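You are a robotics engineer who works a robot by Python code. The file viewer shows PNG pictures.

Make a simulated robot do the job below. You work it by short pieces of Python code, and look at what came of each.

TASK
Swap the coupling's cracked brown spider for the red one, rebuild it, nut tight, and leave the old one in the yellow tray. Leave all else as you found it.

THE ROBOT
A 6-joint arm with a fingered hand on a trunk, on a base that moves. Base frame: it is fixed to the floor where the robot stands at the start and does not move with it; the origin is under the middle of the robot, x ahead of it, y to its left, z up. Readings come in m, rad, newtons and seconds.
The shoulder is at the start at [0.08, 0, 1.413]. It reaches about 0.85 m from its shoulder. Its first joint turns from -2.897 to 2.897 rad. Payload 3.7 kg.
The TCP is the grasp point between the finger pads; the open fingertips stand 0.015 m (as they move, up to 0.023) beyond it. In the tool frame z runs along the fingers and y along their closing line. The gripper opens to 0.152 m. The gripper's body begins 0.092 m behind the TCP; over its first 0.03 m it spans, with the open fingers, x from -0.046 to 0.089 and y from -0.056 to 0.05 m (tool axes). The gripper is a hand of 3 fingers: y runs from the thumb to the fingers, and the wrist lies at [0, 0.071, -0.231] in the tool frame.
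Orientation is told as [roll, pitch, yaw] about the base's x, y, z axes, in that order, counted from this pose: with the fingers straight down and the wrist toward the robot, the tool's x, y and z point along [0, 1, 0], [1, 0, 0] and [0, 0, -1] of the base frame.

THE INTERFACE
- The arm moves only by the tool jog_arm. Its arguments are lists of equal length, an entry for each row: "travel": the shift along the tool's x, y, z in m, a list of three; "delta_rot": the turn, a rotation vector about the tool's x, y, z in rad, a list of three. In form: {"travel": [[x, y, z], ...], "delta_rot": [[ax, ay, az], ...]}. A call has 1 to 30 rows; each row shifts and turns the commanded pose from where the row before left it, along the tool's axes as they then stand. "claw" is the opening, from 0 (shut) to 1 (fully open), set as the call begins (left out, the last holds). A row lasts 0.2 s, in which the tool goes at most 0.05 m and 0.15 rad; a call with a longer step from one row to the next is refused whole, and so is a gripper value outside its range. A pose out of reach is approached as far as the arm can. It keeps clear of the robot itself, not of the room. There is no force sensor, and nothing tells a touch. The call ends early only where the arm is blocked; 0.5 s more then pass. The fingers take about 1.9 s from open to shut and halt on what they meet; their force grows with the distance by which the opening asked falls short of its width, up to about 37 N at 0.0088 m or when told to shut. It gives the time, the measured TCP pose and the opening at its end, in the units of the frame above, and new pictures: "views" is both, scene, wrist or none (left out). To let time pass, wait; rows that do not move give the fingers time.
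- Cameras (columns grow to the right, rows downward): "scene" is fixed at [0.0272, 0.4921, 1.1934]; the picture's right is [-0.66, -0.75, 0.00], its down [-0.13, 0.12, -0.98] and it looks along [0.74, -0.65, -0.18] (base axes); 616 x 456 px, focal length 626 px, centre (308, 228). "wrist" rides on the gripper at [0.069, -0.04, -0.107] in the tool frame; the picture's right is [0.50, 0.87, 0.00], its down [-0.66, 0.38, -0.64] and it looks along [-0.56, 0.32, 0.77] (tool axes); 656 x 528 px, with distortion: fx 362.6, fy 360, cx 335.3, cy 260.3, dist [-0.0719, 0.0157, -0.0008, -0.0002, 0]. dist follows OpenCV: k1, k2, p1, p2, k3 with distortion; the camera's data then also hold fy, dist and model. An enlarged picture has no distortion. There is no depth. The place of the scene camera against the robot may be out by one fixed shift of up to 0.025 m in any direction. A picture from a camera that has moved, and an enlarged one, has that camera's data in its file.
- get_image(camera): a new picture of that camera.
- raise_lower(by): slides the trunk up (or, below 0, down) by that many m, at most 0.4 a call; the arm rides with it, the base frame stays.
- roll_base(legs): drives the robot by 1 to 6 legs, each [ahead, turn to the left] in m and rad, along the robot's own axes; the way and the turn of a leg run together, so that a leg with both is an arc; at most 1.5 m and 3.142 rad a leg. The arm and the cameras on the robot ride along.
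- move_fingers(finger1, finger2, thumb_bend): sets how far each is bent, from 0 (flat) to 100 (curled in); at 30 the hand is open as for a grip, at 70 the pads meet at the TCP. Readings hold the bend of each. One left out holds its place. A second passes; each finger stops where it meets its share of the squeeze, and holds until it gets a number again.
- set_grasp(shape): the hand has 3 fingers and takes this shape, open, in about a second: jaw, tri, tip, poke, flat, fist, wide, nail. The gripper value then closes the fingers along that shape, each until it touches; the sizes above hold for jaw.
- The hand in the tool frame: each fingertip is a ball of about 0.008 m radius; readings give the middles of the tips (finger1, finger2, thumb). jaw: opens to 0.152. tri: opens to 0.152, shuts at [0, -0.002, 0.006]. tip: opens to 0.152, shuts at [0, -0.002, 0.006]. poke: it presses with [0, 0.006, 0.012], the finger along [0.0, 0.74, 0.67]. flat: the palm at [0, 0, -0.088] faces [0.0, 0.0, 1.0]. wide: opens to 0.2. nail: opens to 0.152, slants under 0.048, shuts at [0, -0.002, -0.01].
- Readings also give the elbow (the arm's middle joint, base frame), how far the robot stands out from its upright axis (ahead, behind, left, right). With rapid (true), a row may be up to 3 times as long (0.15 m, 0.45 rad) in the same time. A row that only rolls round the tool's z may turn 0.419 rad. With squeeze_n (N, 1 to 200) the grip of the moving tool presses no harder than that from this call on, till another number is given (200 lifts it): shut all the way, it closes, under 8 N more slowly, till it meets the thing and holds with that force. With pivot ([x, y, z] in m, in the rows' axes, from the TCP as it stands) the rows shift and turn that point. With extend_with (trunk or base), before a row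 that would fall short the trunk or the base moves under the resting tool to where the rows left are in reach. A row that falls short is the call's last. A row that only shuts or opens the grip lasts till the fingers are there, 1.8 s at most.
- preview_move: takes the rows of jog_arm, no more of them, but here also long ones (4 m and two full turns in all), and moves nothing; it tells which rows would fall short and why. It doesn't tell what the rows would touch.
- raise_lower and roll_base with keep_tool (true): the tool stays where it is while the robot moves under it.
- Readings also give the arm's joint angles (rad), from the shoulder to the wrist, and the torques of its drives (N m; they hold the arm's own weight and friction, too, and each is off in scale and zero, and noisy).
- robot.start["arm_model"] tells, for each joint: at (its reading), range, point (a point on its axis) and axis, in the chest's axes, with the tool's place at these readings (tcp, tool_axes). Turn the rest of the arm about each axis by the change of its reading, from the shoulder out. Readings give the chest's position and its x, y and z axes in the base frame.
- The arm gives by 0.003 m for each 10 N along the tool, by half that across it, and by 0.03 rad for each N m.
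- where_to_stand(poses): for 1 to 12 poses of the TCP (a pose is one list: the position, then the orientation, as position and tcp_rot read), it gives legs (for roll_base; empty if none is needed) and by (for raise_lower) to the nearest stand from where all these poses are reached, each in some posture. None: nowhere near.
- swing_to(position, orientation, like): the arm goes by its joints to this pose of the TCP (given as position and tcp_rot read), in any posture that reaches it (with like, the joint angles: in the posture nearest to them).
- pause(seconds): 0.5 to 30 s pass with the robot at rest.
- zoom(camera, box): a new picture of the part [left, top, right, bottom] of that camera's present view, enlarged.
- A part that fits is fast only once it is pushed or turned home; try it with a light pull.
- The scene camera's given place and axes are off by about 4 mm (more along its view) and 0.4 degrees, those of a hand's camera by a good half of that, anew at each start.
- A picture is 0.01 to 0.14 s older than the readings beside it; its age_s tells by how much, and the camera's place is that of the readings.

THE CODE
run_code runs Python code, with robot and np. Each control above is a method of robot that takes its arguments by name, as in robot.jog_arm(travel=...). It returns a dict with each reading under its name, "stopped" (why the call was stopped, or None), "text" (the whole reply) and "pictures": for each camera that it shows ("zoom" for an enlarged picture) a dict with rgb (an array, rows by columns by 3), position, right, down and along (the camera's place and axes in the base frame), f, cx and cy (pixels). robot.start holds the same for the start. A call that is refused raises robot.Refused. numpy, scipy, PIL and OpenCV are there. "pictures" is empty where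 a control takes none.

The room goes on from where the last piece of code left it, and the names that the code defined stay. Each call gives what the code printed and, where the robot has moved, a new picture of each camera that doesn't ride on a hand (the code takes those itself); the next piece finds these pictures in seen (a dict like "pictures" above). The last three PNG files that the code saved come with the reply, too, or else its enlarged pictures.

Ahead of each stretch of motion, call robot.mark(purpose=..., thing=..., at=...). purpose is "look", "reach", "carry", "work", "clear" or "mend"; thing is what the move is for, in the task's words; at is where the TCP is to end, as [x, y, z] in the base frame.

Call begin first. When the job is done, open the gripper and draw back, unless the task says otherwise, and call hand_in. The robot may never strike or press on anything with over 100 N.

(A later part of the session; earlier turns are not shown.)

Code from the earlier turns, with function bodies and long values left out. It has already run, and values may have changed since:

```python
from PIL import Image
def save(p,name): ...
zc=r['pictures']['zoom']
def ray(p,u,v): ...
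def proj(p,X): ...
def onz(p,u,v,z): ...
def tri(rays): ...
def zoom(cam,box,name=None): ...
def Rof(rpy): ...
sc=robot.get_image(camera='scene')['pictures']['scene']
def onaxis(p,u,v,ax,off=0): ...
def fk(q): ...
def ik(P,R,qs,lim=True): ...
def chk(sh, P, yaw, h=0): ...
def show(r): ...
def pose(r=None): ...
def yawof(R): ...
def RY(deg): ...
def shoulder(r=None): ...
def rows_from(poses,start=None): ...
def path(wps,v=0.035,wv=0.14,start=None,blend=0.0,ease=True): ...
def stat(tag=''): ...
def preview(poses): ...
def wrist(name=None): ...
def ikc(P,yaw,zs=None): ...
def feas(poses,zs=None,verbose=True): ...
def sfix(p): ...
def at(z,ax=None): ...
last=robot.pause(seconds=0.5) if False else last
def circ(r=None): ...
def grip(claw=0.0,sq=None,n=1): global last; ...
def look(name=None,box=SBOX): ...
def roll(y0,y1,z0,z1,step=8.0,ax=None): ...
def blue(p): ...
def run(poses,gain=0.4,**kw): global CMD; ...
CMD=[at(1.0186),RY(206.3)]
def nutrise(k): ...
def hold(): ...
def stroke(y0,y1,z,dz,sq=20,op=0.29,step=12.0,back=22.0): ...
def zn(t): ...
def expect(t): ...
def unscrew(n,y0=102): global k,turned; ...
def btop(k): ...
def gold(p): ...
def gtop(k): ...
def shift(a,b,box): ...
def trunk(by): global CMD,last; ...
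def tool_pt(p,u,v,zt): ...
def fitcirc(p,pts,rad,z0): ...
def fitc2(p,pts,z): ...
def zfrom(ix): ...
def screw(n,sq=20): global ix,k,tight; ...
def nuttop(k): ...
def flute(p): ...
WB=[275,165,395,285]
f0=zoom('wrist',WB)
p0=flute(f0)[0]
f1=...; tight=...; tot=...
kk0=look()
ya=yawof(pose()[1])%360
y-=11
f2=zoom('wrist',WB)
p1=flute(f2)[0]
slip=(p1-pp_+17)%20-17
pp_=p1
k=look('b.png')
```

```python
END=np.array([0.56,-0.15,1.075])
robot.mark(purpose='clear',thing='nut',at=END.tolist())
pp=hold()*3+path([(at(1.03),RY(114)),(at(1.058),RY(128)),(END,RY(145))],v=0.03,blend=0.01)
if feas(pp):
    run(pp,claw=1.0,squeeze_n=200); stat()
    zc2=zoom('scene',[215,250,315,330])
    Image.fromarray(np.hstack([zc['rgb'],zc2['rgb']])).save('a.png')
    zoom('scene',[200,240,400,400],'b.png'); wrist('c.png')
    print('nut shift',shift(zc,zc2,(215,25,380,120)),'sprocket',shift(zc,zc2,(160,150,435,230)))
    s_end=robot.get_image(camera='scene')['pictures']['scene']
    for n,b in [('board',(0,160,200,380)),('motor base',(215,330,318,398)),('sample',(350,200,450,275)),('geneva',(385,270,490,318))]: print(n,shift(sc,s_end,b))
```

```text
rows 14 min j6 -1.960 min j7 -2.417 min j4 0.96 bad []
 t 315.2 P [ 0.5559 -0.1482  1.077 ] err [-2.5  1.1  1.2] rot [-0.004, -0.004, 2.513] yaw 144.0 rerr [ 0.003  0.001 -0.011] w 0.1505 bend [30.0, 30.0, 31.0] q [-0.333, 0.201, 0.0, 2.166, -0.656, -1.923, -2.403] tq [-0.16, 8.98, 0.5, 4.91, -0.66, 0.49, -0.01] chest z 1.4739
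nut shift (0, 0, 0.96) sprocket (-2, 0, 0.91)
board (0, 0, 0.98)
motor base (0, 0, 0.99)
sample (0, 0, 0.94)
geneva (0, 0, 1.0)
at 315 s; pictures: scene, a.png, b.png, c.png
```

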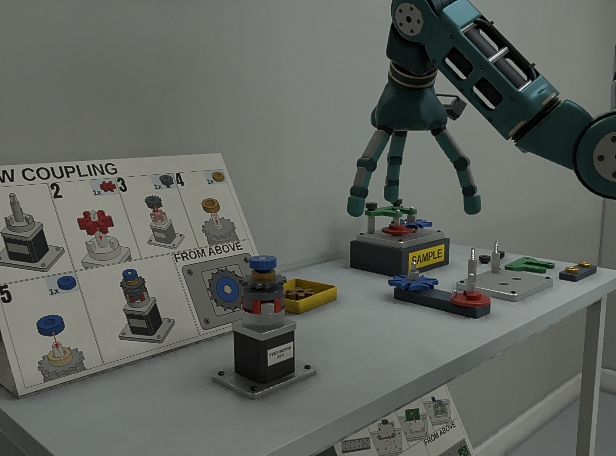

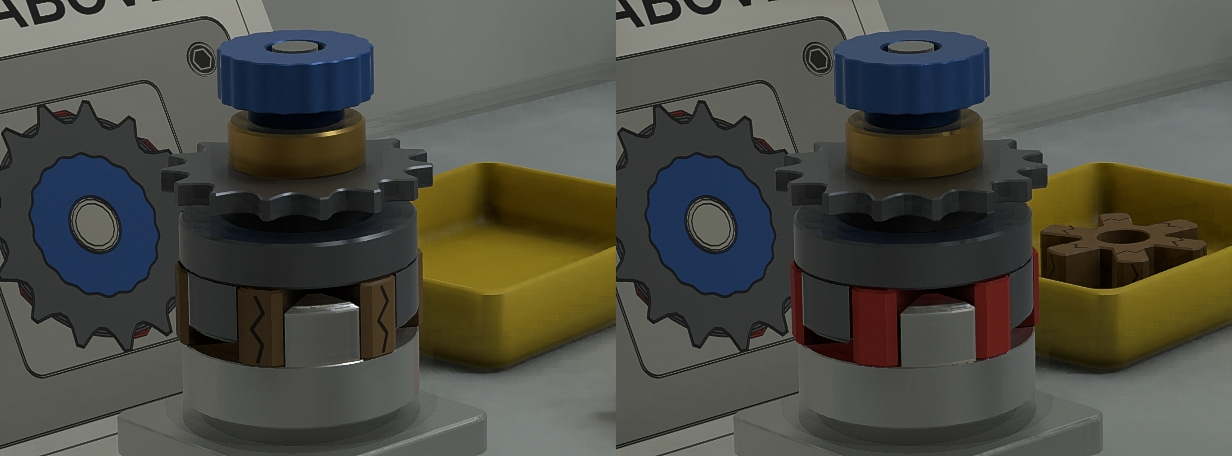

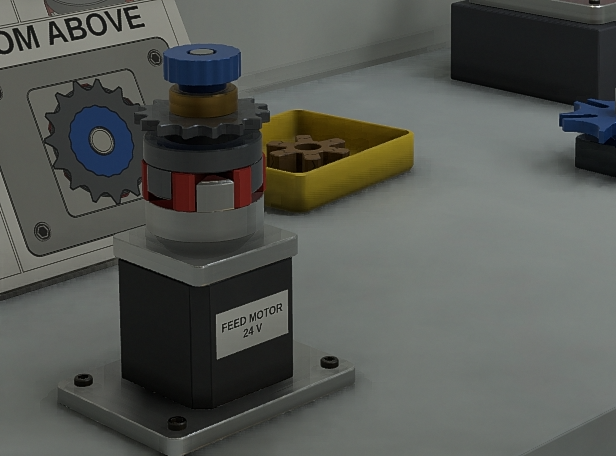

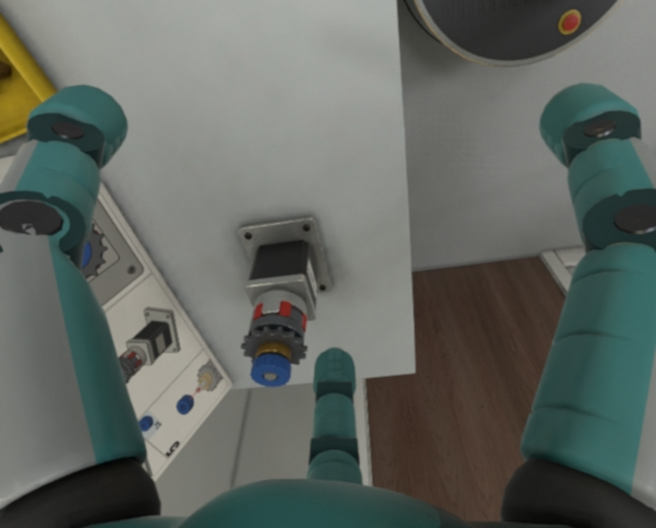

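```python
def edges(p):
    a=p['rgb'].astype(float); b=a[...,2]-a[...,0]
    top=[];bot=[]
    for c in range(235,358):
        col=b[20:45,c] if 262<c<330 else None
        if col is not None:
            lo=np.median(col[:5]); hi=np.median(col[-9:-5]); s=np.clip((col[:19]-lo)/(hi-lo),0,1); top.append(39-s.sum())
        g=a[100:122,c].sum(1); d=np.diff(g); i=d.argmin(); w_=np.clip(-d[max(i-2,0):i+3],0,None); bot.append(100+(np.arange(max(i-2,0),max(i-2,0)+len(w_))*w_).sum()/w_.sum())
    return np.mean(top),np.median(bot),np.mean(bot[25:-25])
print(edges(zc),edges(zc2))
Image.fromarray(np.hstack([zc['rgb'][20:190,205:390],zc2['rgb'][20:190,205:390]])).resize((1480,680),Image.BICUBIC).save('a.png')
```

```text
(np.float64(30.68849585556655), np.float64(111.79381443298969), np.float64(112.01894487921255)) (np.float64(31.051030974143465), np.float64(111.8048780487805), np.float64(112.46046264717558))
at 315 s; pictures: a.png
```

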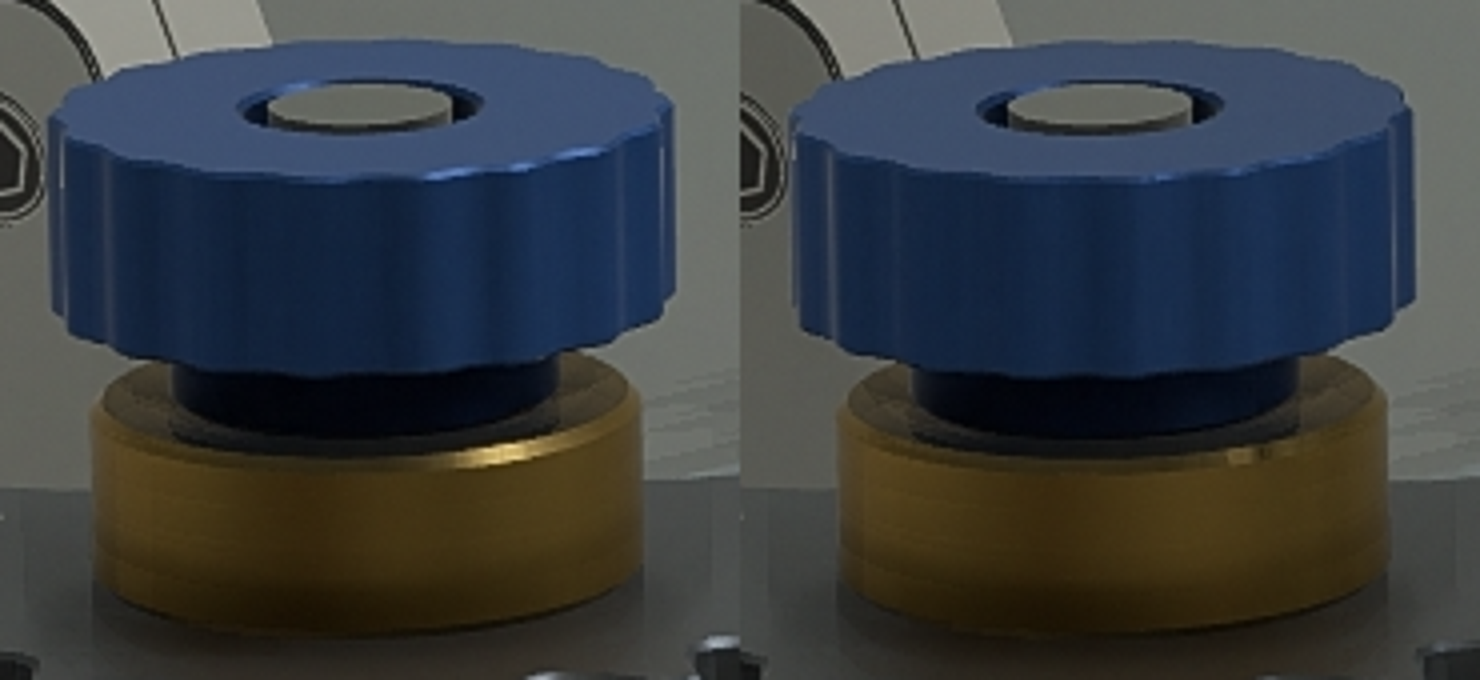

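Request:
hand_in()

```text
Handed in.
```

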